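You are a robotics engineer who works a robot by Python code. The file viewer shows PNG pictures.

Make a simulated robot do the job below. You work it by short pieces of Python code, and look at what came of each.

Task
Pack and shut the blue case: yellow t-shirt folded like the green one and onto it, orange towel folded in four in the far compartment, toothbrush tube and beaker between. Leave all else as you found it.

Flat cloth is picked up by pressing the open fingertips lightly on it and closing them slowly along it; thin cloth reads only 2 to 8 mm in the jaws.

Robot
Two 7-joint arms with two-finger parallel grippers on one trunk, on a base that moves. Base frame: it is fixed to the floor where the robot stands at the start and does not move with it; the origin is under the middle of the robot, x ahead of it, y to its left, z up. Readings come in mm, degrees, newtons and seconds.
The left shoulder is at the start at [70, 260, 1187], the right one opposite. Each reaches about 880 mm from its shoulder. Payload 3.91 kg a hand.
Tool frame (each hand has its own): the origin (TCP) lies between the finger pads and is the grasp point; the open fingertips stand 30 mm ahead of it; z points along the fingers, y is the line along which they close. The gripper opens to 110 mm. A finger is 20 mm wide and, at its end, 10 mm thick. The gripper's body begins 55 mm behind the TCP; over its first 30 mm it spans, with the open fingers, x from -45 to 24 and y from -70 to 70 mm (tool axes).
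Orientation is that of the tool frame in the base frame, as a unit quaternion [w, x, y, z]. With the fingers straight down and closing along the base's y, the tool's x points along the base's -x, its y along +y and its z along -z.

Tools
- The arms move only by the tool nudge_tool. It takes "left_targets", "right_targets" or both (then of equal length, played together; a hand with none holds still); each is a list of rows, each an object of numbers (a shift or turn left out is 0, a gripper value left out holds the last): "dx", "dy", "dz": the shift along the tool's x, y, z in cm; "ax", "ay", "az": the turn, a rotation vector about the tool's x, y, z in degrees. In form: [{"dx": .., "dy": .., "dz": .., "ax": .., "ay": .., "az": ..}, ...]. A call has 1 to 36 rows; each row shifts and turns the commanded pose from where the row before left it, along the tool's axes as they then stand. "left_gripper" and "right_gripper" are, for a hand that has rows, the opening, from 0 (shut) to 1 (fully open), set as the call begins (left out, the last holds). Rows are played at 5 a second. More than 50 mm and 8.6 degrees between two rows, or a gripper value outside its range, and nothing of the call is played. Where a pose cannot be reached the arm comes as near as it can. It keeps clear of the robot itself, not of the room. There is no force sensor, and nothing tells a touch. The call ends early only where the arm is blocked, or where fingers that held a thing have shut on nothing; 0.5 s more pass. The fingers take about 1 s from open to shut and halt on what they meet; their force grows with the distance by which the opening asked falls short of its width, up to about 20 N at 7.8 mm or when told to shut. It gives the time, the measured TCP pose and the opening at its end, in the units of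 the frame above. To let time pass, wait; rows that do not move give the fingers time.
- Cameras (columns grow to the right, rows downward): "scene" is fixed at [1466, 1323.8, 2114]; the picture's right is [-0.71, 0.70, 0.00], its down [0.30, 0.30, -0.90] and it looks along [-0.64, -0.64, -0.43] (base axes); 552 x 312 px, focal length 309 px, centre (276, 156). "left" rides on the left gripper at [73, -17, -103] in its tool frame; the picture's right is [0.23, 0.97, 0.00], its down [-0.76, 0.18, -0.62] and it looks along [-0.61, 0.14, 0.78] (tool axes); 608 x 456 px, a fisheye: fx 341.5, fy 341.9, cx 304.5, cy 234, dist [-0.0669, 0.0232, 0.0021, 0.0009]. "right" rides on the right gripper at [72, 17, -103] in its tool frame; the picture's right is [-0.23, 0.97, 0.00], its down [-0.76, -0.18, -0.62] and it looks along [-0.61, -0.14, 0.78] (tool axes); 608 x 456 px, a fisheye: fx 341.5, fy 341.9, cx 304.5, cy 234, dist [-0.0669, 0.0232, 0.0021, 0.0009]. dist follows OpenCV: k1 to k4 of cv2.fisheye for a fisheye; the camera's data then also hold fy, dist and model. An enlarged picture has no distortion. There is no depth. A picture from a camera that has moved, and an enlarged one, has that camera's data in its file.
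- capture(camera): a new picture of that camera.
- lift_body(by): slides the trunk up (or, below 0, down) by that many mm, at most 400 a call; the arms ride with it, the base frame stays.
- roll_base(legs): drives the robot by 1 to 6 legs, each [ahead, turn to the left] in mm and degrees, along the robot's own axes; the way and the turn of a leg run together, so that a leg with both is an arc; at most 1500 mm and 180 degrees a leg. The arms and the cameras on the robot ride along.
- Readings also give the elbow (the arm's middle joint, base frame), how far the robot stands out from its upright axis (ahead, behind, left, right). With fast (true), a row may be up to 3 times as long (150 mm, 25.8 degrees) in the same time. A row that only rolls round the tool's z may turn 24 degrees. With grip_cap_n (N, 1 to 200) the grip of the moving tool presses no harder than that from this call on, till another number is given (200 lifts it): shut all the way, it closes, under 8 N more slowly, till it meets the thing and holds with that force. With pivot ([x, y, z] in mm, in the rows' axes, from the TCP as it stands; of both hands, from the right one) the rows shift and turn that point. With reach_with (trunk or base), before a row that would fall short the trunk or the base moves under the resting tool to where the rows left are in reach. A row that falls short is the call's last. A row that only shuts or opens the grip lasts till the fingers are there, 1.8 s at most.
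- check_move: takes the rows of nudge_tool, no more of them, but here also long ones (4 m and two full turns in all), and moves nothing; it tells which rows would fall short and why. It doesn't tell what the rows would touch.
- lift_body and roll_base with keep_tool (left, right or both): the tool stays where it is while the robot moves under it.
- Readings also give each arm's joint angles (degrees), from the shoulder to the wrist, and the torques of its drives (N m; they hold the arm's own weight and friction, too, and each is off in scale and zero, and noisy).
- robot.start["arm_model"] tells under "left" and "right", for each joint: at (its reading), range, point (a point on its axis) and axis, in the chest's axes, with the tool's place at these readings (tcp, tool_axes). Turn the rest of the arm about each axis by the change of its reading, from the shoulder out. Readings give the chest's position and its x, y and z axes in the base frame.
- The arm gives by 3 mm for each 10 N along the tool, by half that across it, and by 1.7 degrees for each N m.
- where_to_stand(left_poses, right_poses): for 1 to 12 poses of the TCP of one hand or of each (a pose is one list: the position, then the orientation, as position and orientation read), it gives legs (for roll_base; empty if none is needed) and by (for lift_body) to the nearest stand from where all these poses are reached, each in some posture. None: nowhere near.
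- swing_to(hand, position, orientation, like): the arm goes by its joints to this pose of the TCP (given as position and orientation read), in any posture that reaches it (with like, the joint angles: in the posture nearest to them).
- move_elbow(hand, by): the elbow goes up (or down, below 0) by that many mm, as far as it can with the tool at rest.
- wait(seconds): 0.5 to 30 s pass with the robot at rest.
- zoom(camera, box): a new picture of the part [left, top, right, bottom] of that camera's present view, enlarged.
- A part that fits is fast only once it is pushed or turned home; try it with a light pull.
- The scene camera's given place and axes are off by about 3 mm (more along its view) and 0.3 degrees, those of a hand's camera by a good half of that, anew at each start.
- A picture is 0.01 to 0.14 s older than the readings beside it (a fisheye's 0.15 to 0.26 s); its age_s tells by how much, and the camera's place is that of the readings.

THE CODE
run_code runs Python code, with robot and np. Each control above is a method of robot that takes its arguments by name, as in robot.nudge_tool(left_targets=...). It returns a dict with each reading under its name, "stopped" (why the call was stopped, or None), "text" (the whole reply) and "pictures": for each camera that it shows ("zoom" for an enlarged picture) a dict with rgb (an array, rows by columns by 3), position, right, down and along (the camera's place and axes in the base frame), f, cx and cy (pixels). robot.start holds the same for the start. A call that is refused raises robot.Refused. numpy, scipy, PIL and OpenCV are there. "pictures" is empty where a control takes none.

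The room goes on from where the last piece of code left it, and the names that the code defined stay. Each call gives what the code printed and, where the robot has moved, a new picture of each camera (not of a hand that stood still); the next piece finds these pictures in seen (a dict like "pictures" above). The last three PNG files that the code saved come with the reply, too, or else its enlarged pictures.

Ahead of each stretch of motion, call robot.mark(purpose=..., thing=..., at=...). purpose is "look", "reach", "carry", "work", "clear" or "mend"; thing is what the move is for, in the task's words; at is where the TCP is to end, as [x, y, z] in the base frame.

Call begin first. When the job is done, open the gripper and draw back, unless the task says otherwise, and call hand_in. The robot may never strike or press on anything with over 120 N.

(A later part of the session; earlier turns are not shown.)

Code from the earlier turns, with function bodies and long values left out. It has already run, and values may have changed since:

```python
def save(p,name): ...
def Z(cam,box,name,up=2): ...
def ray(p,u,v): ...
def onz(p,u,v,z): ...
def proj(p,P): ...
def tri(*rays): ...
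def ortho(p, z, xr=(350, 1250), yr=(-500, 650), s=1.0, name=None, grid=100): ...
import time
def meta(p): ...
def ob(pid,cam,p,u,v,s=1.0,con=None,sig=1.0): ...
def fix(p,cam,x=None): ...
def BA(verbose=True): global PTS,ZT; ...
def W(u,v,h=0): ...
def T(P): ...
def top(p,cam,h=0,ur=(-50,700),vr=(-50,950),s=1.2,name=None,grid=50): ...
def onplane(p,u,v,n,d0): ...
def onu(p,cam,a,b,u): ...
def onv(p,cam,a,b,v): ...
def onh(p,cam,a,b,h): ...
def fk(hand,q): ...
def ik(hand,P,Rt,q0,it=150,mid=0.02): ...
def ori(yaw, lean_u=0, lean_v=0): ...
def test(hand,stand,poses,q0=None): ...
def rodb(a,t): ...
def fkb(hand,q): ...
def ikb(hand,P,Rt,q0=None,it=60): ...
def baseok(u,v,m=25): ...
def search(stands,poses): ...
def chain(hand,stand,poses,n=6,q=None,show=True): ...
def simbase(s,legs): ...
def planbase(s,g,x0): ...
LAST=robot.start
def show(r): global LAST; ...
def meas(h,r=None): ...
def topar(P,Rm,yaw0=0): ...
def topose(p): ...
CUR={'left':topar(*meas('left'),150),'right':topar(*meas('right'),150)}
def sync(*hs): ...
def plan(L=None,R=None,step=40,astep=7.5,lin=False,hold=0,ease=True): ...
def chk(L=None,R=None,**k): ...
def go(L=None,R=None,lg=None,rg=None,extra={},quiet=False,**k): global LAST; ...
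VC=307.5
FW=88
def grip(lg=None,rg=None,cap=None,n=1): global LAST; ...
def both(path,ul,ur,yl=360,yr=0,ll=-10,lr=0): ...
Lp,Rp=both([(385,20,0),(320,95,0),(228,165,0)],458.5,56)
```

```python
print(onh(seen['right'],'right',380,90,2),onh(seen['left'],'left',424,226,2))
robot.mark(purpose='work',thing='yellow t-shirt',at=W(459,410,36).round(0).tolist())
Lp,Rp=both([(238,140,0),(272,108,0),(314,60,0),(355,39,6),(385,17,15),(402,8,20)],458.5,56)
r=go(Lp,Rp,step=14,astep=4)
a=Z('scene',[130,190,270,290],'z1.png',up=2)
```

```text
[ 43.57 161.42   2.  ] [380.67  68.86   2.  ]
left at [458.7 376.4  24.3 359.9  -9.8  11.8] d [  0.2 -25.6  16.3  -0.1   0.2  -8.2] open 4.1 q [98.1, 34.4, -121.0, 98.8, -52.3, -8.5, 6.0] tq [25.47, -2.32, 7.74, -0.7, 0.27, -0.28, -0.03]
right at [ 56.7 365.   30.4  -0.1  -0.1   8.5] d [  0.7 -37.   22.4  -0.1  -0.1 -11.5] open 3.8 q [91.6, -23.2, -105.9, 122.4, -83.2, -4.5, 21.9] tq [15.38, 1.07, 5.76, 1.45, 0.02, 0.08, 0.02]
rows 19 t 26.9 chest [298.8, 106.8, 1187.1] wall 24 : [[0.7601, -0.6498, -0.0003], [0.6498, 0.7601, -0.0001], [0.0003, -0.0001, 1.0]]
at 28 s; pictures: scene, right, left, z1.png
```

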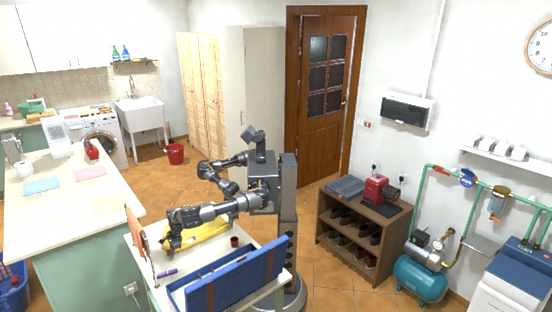

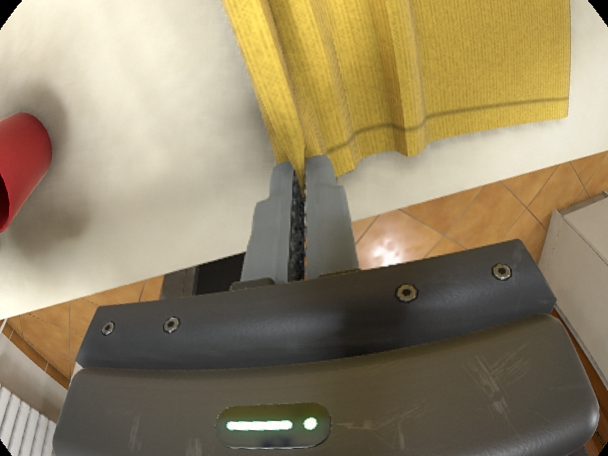

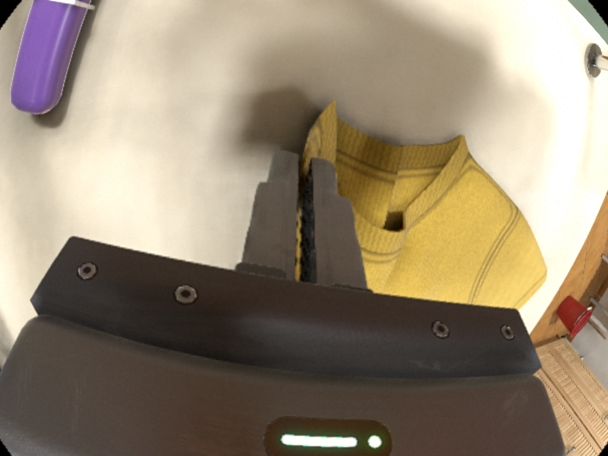

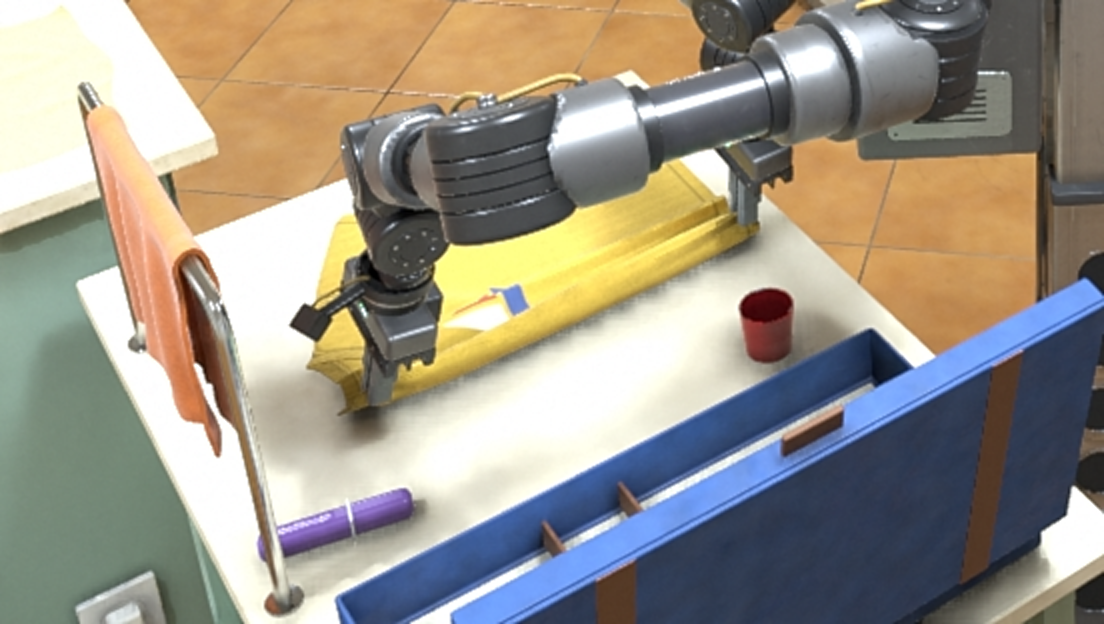

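```python
print(r['text'][-600:]); print(r.keys())
sync();print(CUR)
Lp=[(458.5,392,16,360,-10,14),(458.5,406,8,360,-10,16)];Rp=[(56,390,17,0,0,3),(56,406,7,0,0,0)]
c=chk(Lp,Rp,step=10,astep=3)
```

```text
0.02, 0.08, 0.02]
right_elbow: [553.0, -220.0, 1188.0]
right hand out of reach, approached as far as the arm can: row 16 (row 16: joint 2, 5 at its end (1 is at the shoulder); short by 14.0 mm and 3.0 degrees)
left joints allow a turn about the tool's z of: [180.0, -170.0]
right joints allow a turn about the tool's z of: [150.0, -190.0]
trunk travel left (down, up): [-697.0, 243.0]
robot x, y, heading: [297.9, 108.0, -40.7]
stands out: [620.0, 280.0, 530.0, 340.0]
chest position: [298.8, 106.8, 1187.1]
chest axes: [[0.7601, -0.6498, -0.0003], [0.6498, 0.7601, -0.0001], [0.0003, -0.0001, 1.0]]
dict_keys(['stopped', 'text', 't', 'left_position', 'left_orientation', 'left_opening', 'left_joint angles', 'left_joint torques', 'left_elbow', 'right_position', 'right_orientation', 'right_opening', 'right_joint angles', 'right_joint torques', 'right_elbow', 'right hand out of reach, approached as far as the arm can', "left joints allow a turn about the tool's z of", "right joints allow a turn about the tool's z of", 'trunk travel left (down, up)', 'robot x, y, heading', 'stands out', 'chest position', 'chest axes', 'pictures'])
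{'left': array([458.67, 376.41,  24.27, 359.88,  -9.81,  11.84]), 'right': array([ 56.74, 364.97,  30.43,  -0.08,  -0.06,   8.5 ])}
rows 6 every row is in reach
at 29 s; pictures: scene
```

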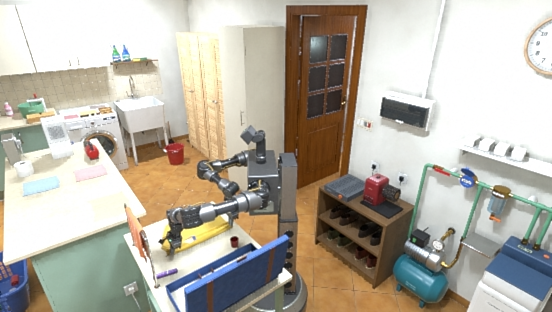

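```python
def go(L=None,R=None,lg=None,rg=None,extra={},quiet=False,check=True,**k):
    global LAST
    rows,path=plan(L,R,**k); n=len(next(iter(rows.values())))
    if check and n<=36:
        c=robot.check_move(**rows)
        if 'every row is in reach' not in c['text']: print('NOT MOVED:',c['text']); raise SystemError('check')
    kw=dict(extra)
    if lg is not None: kw['left_gripper']=lg/110
    if rg is not None: kw['right_gripper']=rg/110
    t0=time.time()
    for i in range(0,n,36):
        r=robot.nudge_tool(**{a:b[i:i+36] for a,b in rows.items()},**kw); LAST=r
        odd={a:b for a,b in r.items() if a not in robot.start and 'allow a turn' not in a}
        if r['stopped'] or any('reach' in a for a in odd): print('!!',r['stopped'],odd); sync(*path); show(r); raise SystemError('stopped')
    for h in path: CUR[h]=path[h][-1].copy()
    if not quiet:
        for h in path: print(h,'at',topar(*meas(h),CUR[h][3]).round(1),'d',(topar(*meas(h),CUR[h][3])-CUR[h]).round(1),'open',r[h+'_opening'],'q',r[h+'_joint angles'],'elb',T(np.array(r[h+'_elbow'])).round(0))
        print('rows',n,'t',r['t'],'chest',r['chest position'],'wall %.0f'%(time.time()-t0),odd)
    return r
Lp=[(458.5,392,17,360,-10,14),(458.5,404,11,360,-10,16)];Rp=[(56,390,18,0,0,3),(56,404,11,0,0,0)]
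r=go(Lp,Rp,step=10,astep=3)
a=Z('scene',[130,190,270,290],'z1.png',up=2)
print(onh(robot.capture(camera='scene')['pictures']['scene'],'scene',0,0,0)*0)
```

```text
left at [458.5 404.2  10.7 360.2 -10.2  16. ] d [-0.   0.2 -0.3  0.2 -0.2 -0. ] open 4.1 q [95.9, 41.5, -121.4, 103.2, -46.7, -12.6, 1.8] elb [409. 692. 402.]
right at [ 55.8 404.4  10.9   0.1   0.1   0.4] d [-0.2  0.4 -0.1  0.1  0.1  0.4] open 3.8 q [89.2, -23.0, -108.2, 120.3, -75.1, -9.3, 18.6] elb [120. 192. 372.]
rows 6 t 30.7 chest [298.8, 106.8, 1187.7] wall 9 {}
[-0.  0.  0.]
at 31 s; pictures: scene, right, left, z1.png
```

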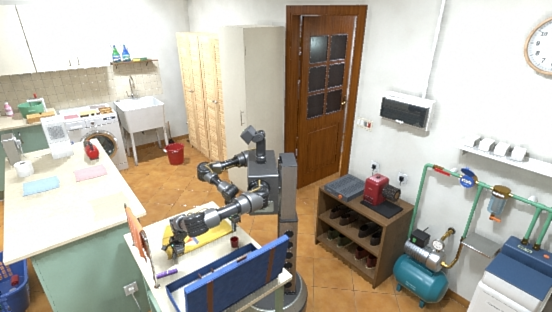

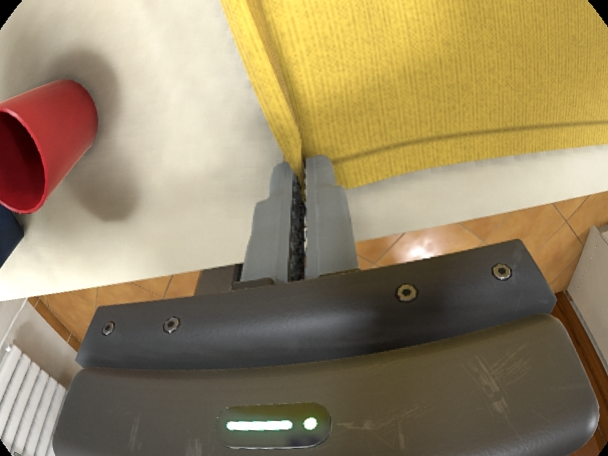

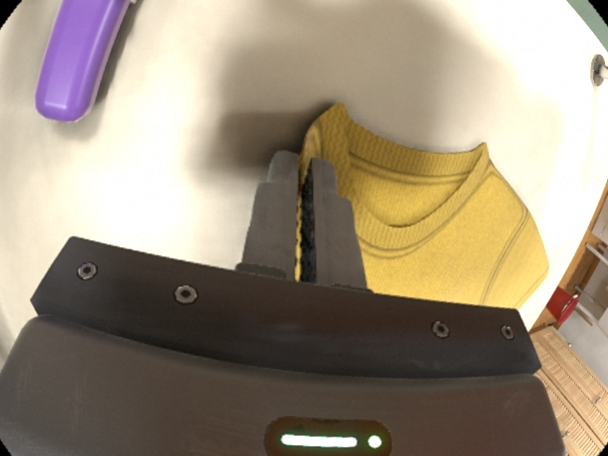

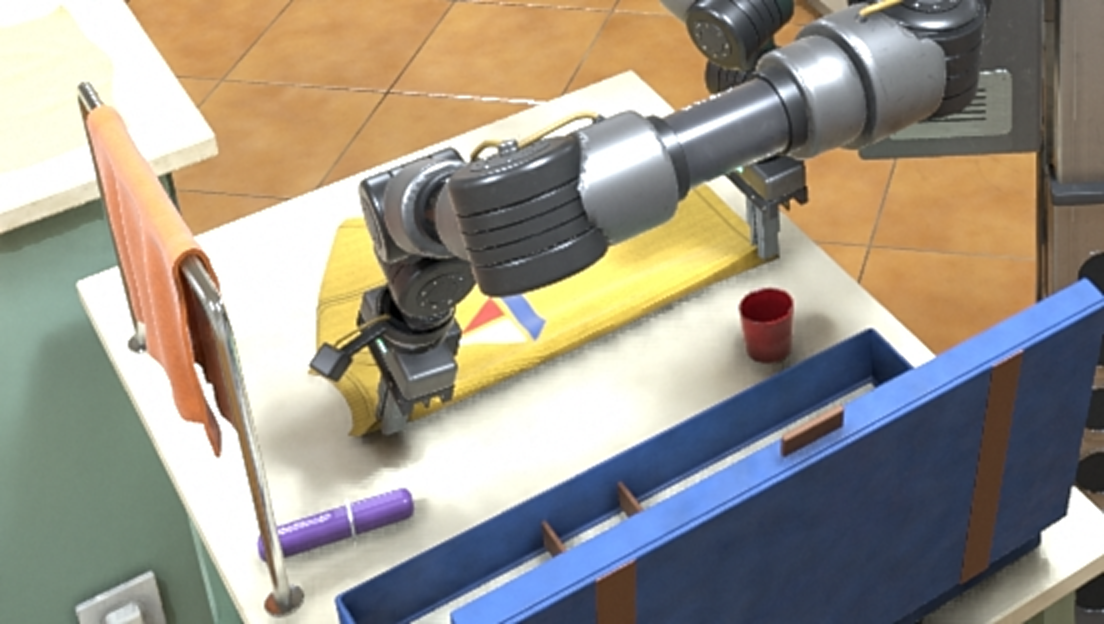

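```python
robot.mark(purpose='clear',thing='yellow t-shirt',at=W(458,410,50).round(0).tolist())
r=go([(458.5,406,11,360,-10,16),(458.5,410,16,360,-10,15)],[(56,406,11,0,0,0),(56,410,16,0,0,0)],lg=44,rg=44,step=2.5,astep=3)
```

```text
left at [458.7 410.3  16.1 360.2 -10.2  15.1] d [ 0.2  0.3  0.1  0.2 -0.2  0.1] open 44.0 q [97.4, 42.0, -121.3, 104.2, -48.4, -11.9, 2.5] elb [407. 696. 406.]
right at [ 55.6 410.4  16.4   0.1   0.1   0.5] d [-0.4  0.4  0.4  0.1  0.1  0.5] open 43.7 q [89.3, -23.6, -105.9, 120.4, -77.1, -8.1, 19.6] elb [120. 196. 370.]
rows 5 t 32.1 chest [298.8, 107.0, 1183.4] wall 5 {}
at 32 s; pictures: scene, right, left
```

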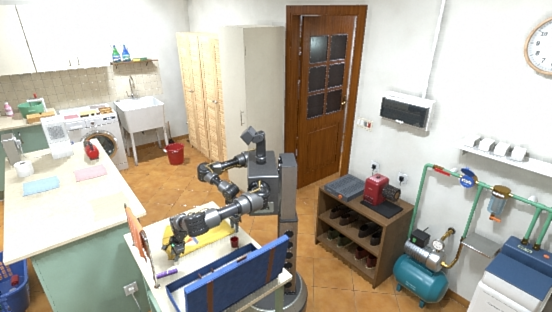

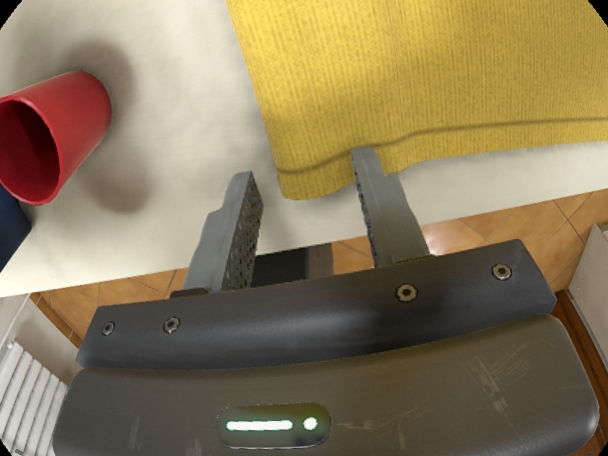

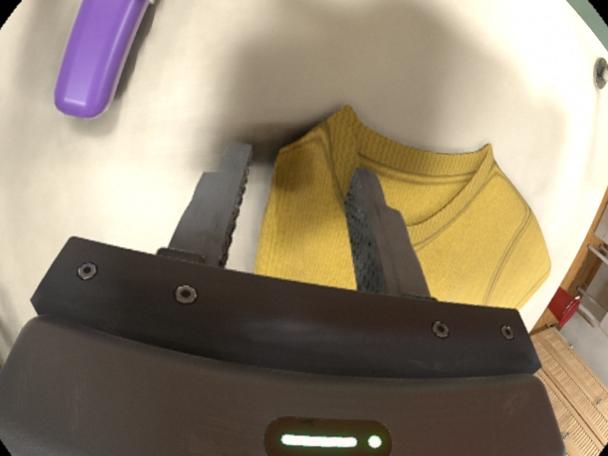

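```python
robot.mark(purpose='reach',thing='yellow t-shirt',at=W(458,245,80).round(0).tolist())
Lp,Rp=both([(405,45,0),(330,85,0),(248,60,0)],458,57)
Lp[0]=Lp[0][:5]+(10,);Lp[1]=Lp[1][:5]+(3,)
r=go(Lp,Rp,step=32)
a=Z('scene',[130,190,270,290],'z1.png',up=2)
top(seen['left'],'left',4,ur=(280,560),vr=(30,500),s=2,name='o1.png',grid=20)
top(seen['right'],'right',4,ur=(0,200),vr=(30,500),s=2,name='o2.png',grid=20);
```

```text
left at [458.3 248.5  59.7 359.9 -10.3  -0.2] d [ 0.3  0.5 -0.3 -0.1 -0.3 -0.2] open 44.0 q [99.2, 5.2, -121.9, 65.5, -66.1, 10.6, 5.5] elb [348. 464. 430.]
right at [ 56.7 248.6  61.1   0.2   0.2   0.4] d [-0.3  0.6  1.1  0.2  0.2  0.4] open 43.7 q [101.5, 2.5, -110.8, 134.4, -67.8, -5.3, 5.1] elb [ 62.  36. 450.]
rows 8 t 34.2 chest [298.7, 107.2, 1185.6] wall 2 {}
at 34 s; pictures: scene, right, left, z1.png, o1.png, o2.png
```

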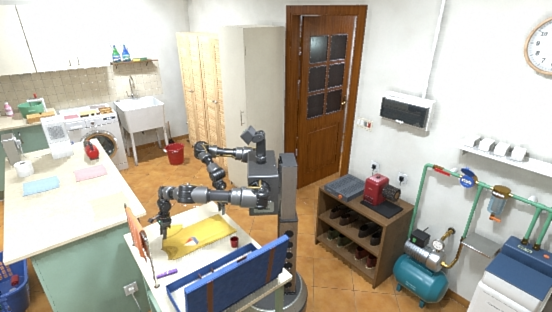

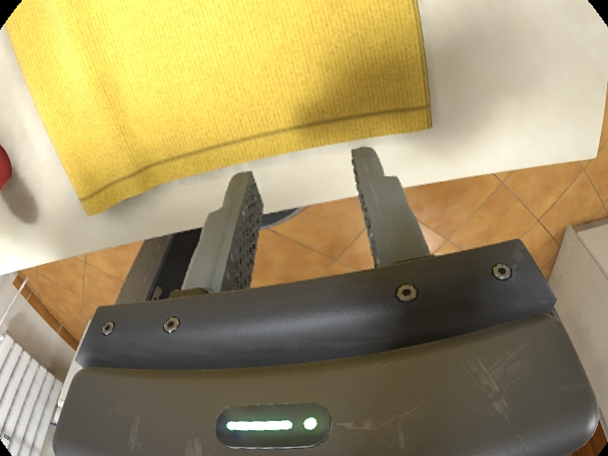

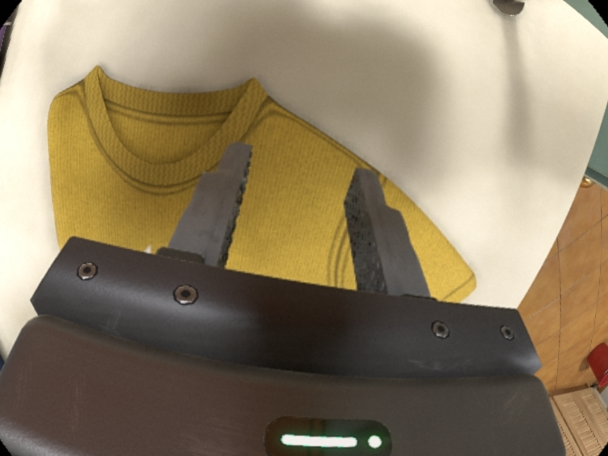

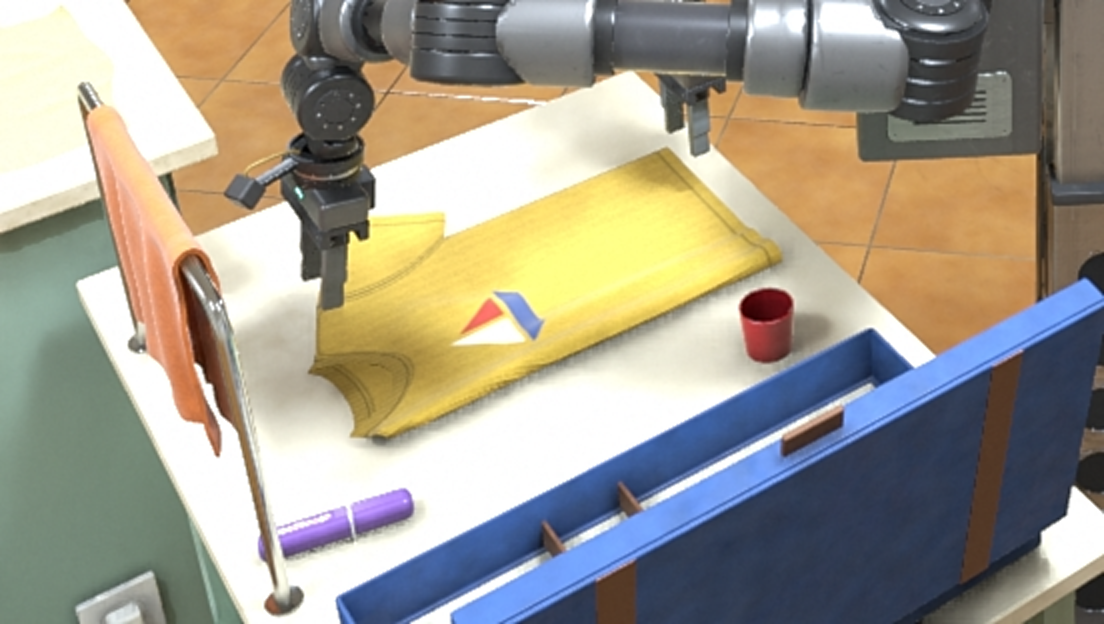

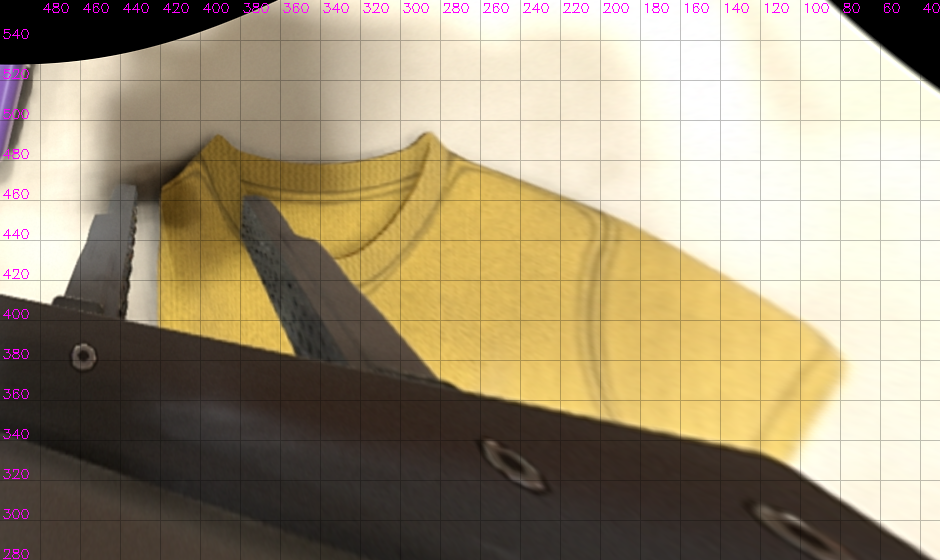

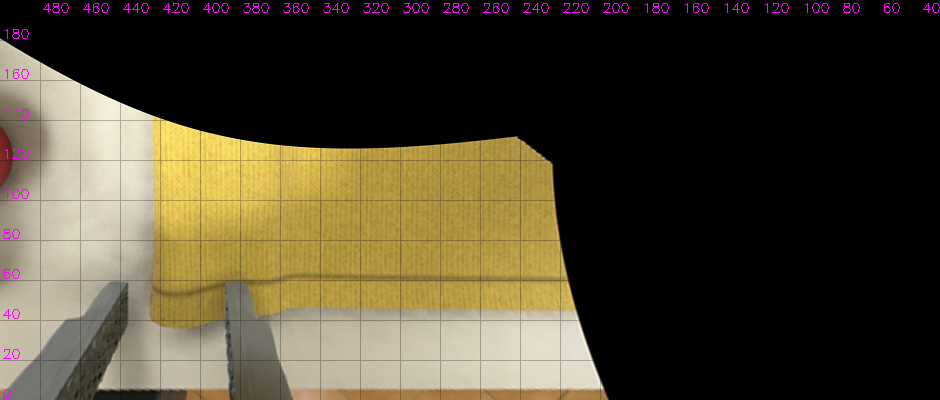

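```python
def cap(c): return robot.capture(camera=c)['pictures'][c]
def zm(c,box): return robot.zoom(camera=c,box=box)['pictures']['zoom']
top(zm('scene',[145,200,245,270]),'scene',5,ur=(0,560),vr=(30,520),s=2,name='o3.png',grid=20)
top(cap('left'),'left',4,ur=(280,560),vr=(30,500),s=2,name='o1.png',grid=20)
top(cap('right'),'right',4,ur=(0,200),vr=(30,500),s=2,name='o2.png',grid=20);
```

```text
at 34 s; pictures: o3.png, o1.png, o2.png
```

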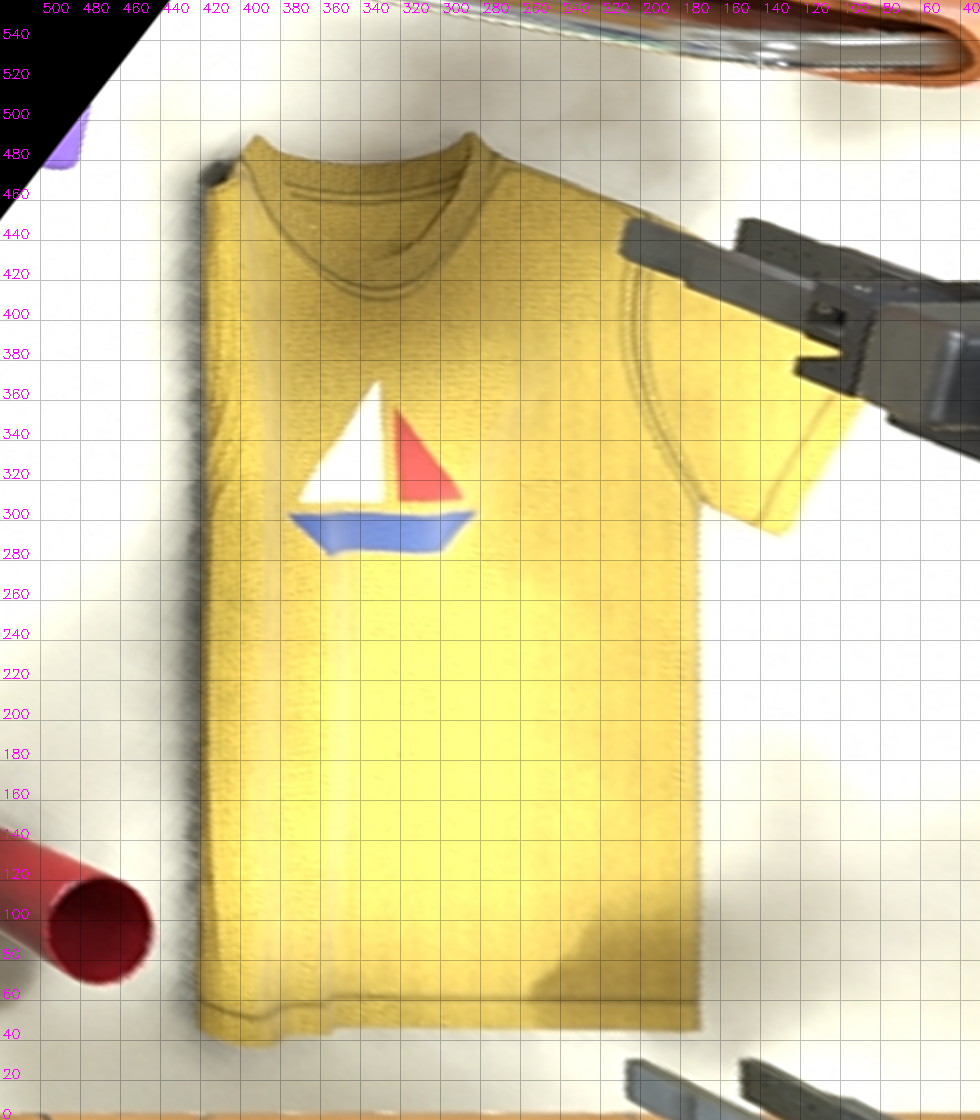

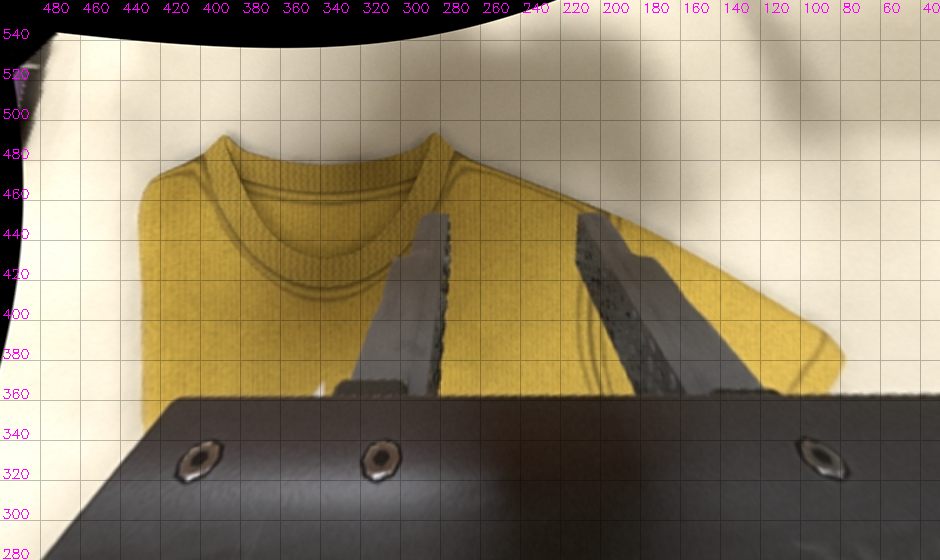

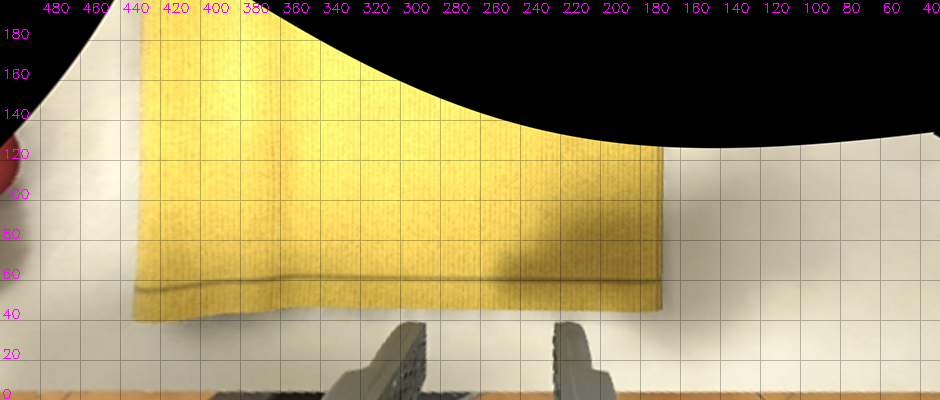

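```python
robot.mark(purpose='reach',thing='yellow t-shirt',at=W(457,246,30).round(0).tolist())
r=go([(457,246,12,360,-10,0),(457,246,1.2,360,-10,0)],[(57,246,12,0,0,0),(57,246,0,0,0,0)],step=15)
robot.mark(purpose='work',thing='yellow t-shirt',at=W(457,246,30).round(0).tolist())
r=grip(0,0,cap=7)
top(zm('scene',[145,200,245,270]),'scene',5,ur=(0,560),vr=(30,520),s=2,name='o3.png',grid=20)
top(cap('right'),'right',4,ur=(0,200),vr=(30,500),s=2,name='o2.png',grid=20);
```

```text
left at [457.7 246.2   2.8 359.9 -10.5  -0.1] d [ 0.7  0.2  1.6 -0.1 -0.5 -0.1] open 44.0 q [93.0, 3.6, -123.5, 60.7, -62.4, 8.0, 4.1] elb [345. 455. 388.]
right at [ 57.  246.3   2.3   0.1   0.1   0.4] d [0.  0.3 2.3 0.1 0.1 0.4] open 43.7 q [93.0, 2.2, -116.1, 129.0, -67.8, -13.5, 0.0] elb [ 67.  33. 392.]
rows 6 t 35.8 chest [298.1, 107.1, 1185.8] wall 3 {}
left d [ 0.4  0.1  1.8  0.  -0.5 -0.1] open 6.8
right d [-0.6  0.4  2.3  0.2  0.2  0.2] open 3.8
t 39.1 None []
at 39 s; pictures: scene, right, left, o3.png, o2.png
```

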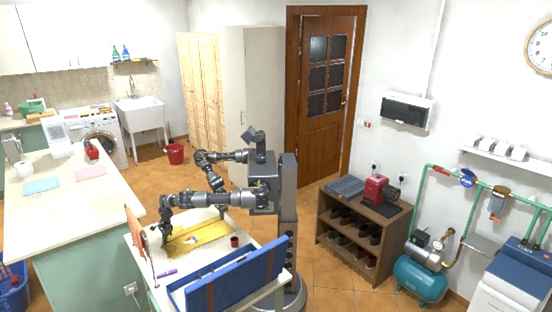

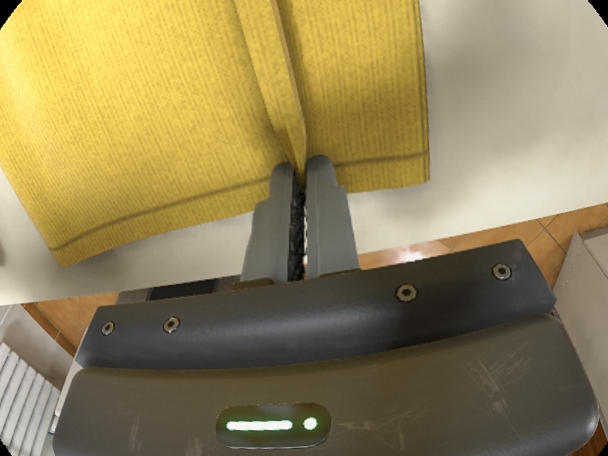

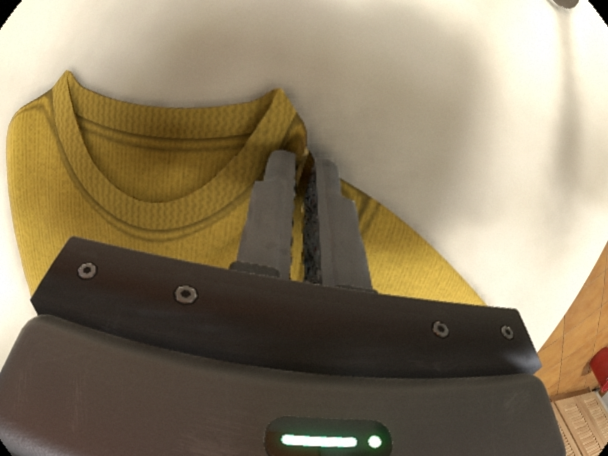

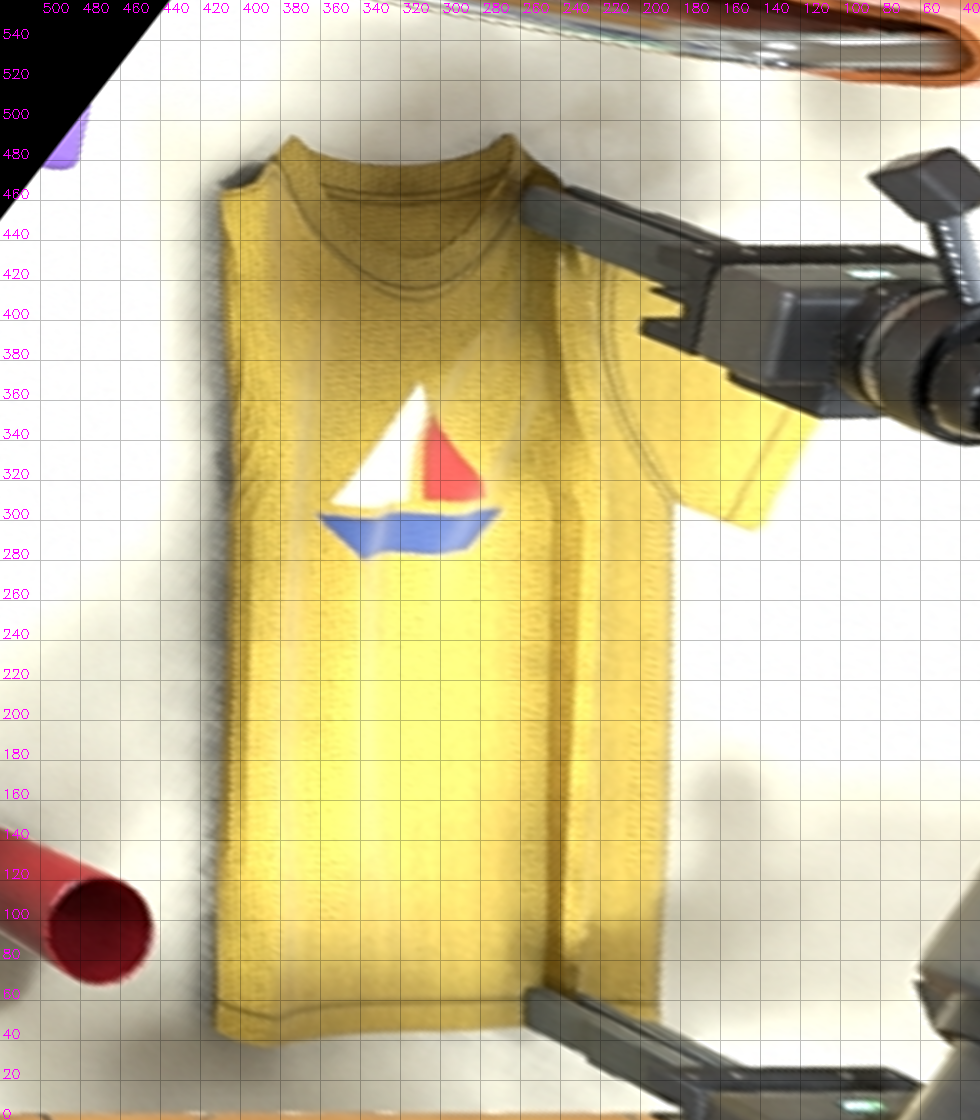

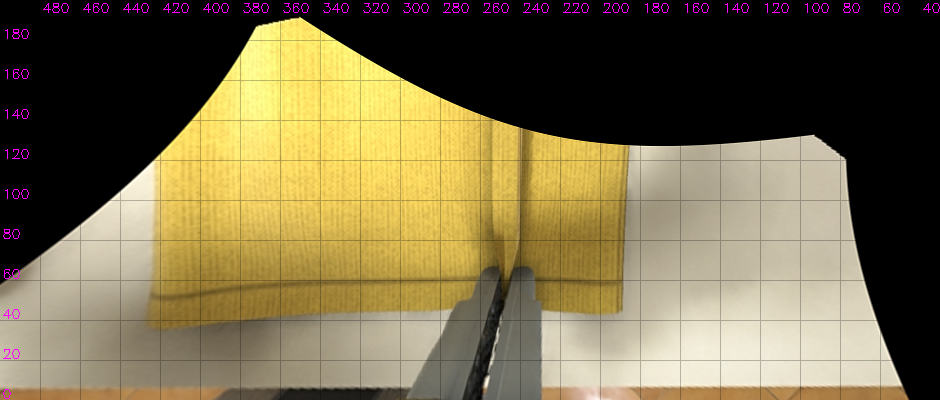

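```python
robot.mark(purpose='work',thing='yellow t-shirt',at=W(459,424,190).round(0).tolist())
Lp,Rp=both([(272,22,0),(340,90,0),(424,160,0)],458.5,56)
r=go(Lp,Rp,step=18,extra={'grip_cap_n':12})
a=Z('scene',[130,190,270,290],'z1.png',up=2)
```

```text
left at [458.6 424.1 159.3 359.9 -10.5   0.1] d [ 0.1  0.1 -0.7 -0.1 -0.5  0.1] open 5.9 q [115.6, 33.1, -119.9, 103.5, -72.3, 7.0, 10.8] elb [387. 651. 516.]
right at [ 55.8 425.  159.6   0.3   0.1   0.4] d [-0.2  1.  -0.4  0.3  0.1  0.4] open 3.8 q [114.2, -21.8, -89.0, 125.8, -70.2, 13.4, 26.4] elb [ 95. 202. 526.]
rows 15 t 42.5 chest [298.9, 106.7, 1186.4] wall 19 {}
at 43 s; pictures: scene, right, left, z1.png
```

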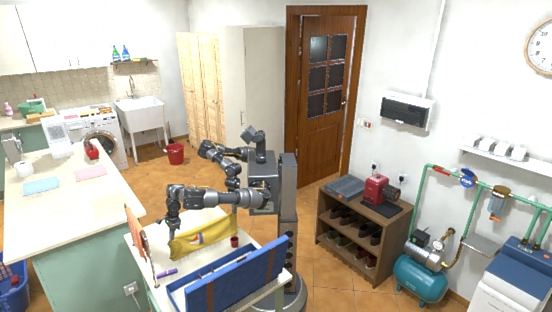

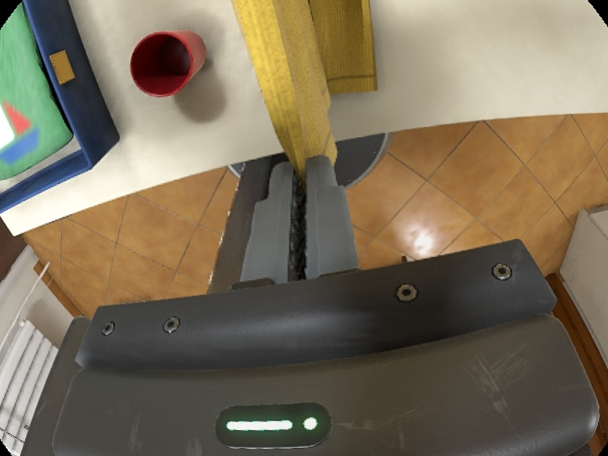

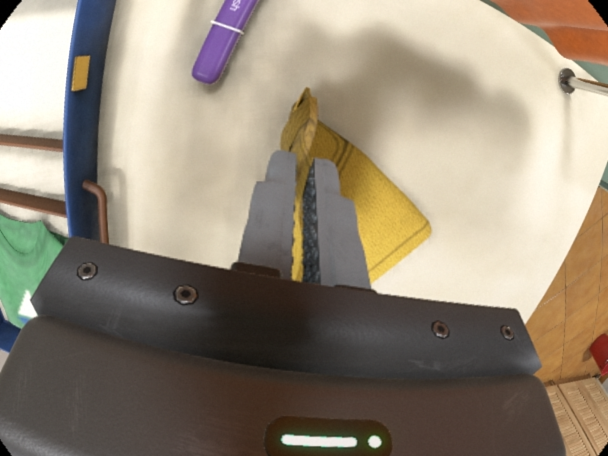

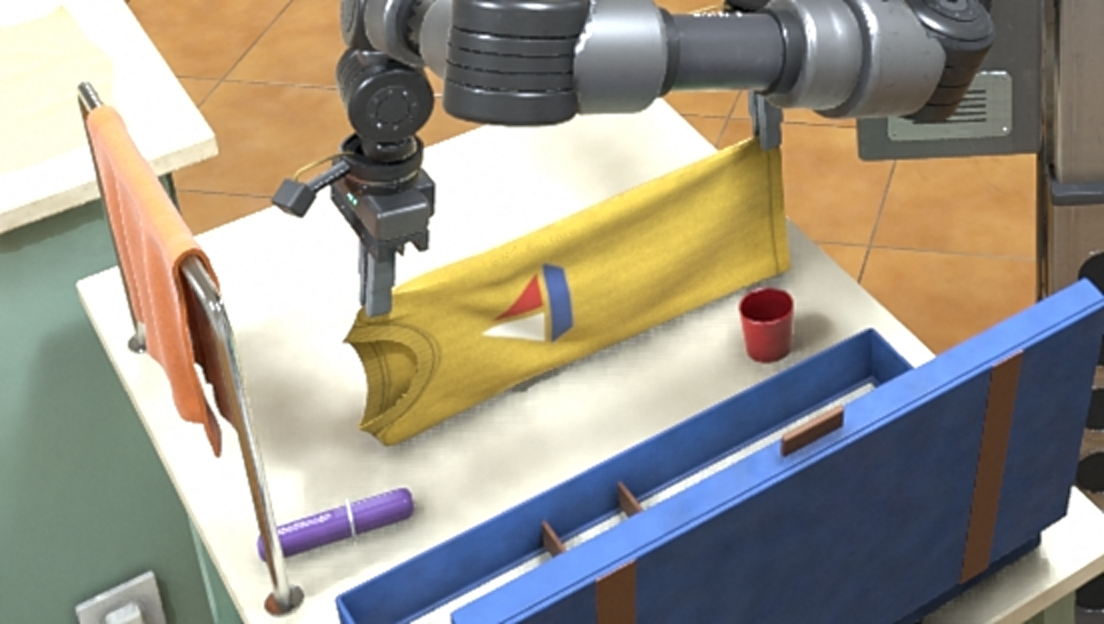

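```python
pl=cap('left');pr=cap('right')
print(onh(pr,'right',376,90,2),onh(pl,'left',431,229,2))
a=Z('left',[240,70,440,290],'z1.png',up=1.5)
b=Z('right',[200,0,420,180],'z2.png',up=1.5)
c=Z('scene',[160,215,245,265],'z3.png',up=2)
```

```text
[ 45.1  362.54   2.  ] [382.3  258.82   2.  ]
at 44 s; pictures: z1.png, z2.png, z3.png
```

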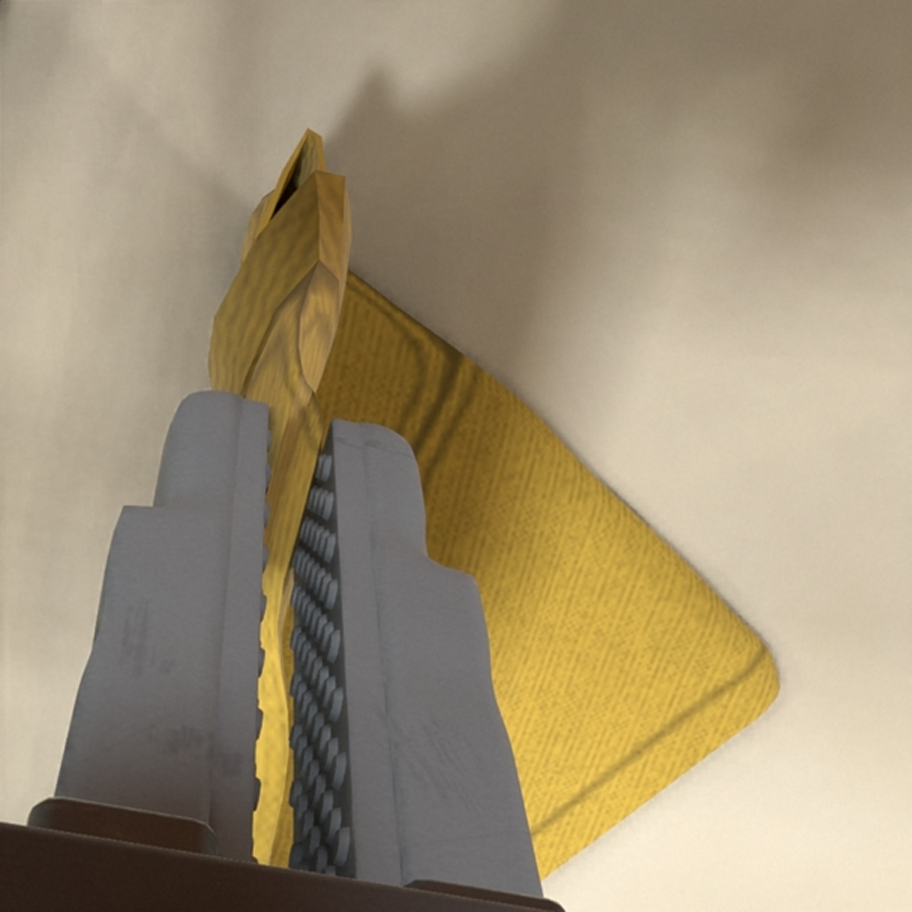

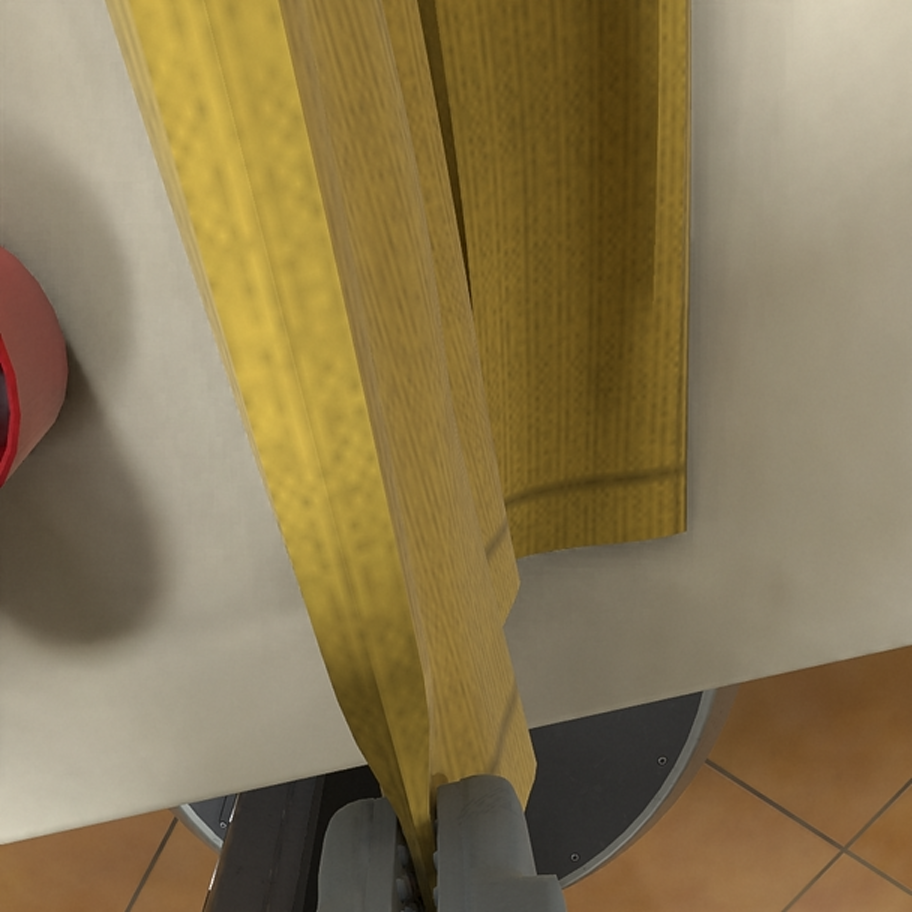

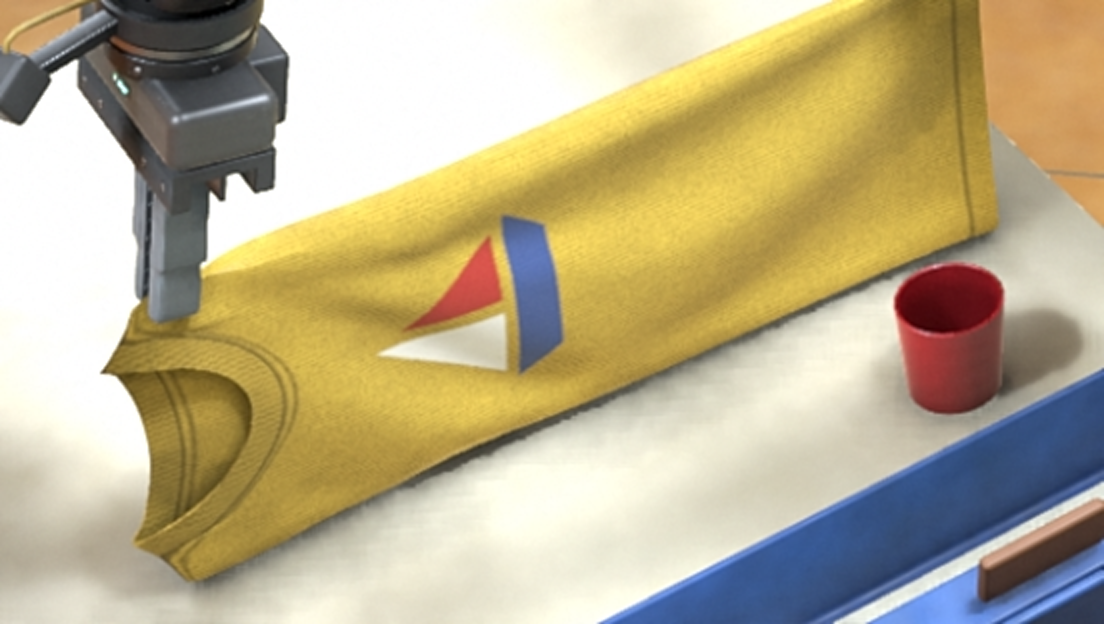

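```python
robot.mark(purpose='work',thing='yellow t-shirt',at=W(459,254,42).round(0).tolist())
Lp,Rp=both([(417,140,0),(385,108,0),(343,62,0),(303,41,-5),(274,21,-12),(260,13,-16)],459.5,56)
r=go(Lp,Rp,step=14,astep=4)
top(zm('scene',[145,200,245,270]),'scene',8,ur=(0,560),vr=(130,520),s=2,name='o3.png',grid=20);
```

```text
left at [460.4 259.5  12.9 360.3 -10.2 -15.8] d [ 0.9 -0.5 -0.1  0.3 -0.2  0.2] open 5.7 q [88.7, -14.4, -142.9, 30.6, -74.3, 31.2, -8.2] elb [269. 373. 352.]
right at [ 56.1 260.1  14.    0.1   0.2 -15.8] d [0.1 0.1 1.  0.1 0.2 0.2] open 3.8 q [89.7, 16.2, -111.9, 129.5, -57.2, -10.1, -15.6] elb [ 10. -38. 372.]
rows 18 t 48.0 chest [298.7, 107.1, 1186.1] wall 21 {}
at 48 s; pictures: scene, right, left, o3.png
```

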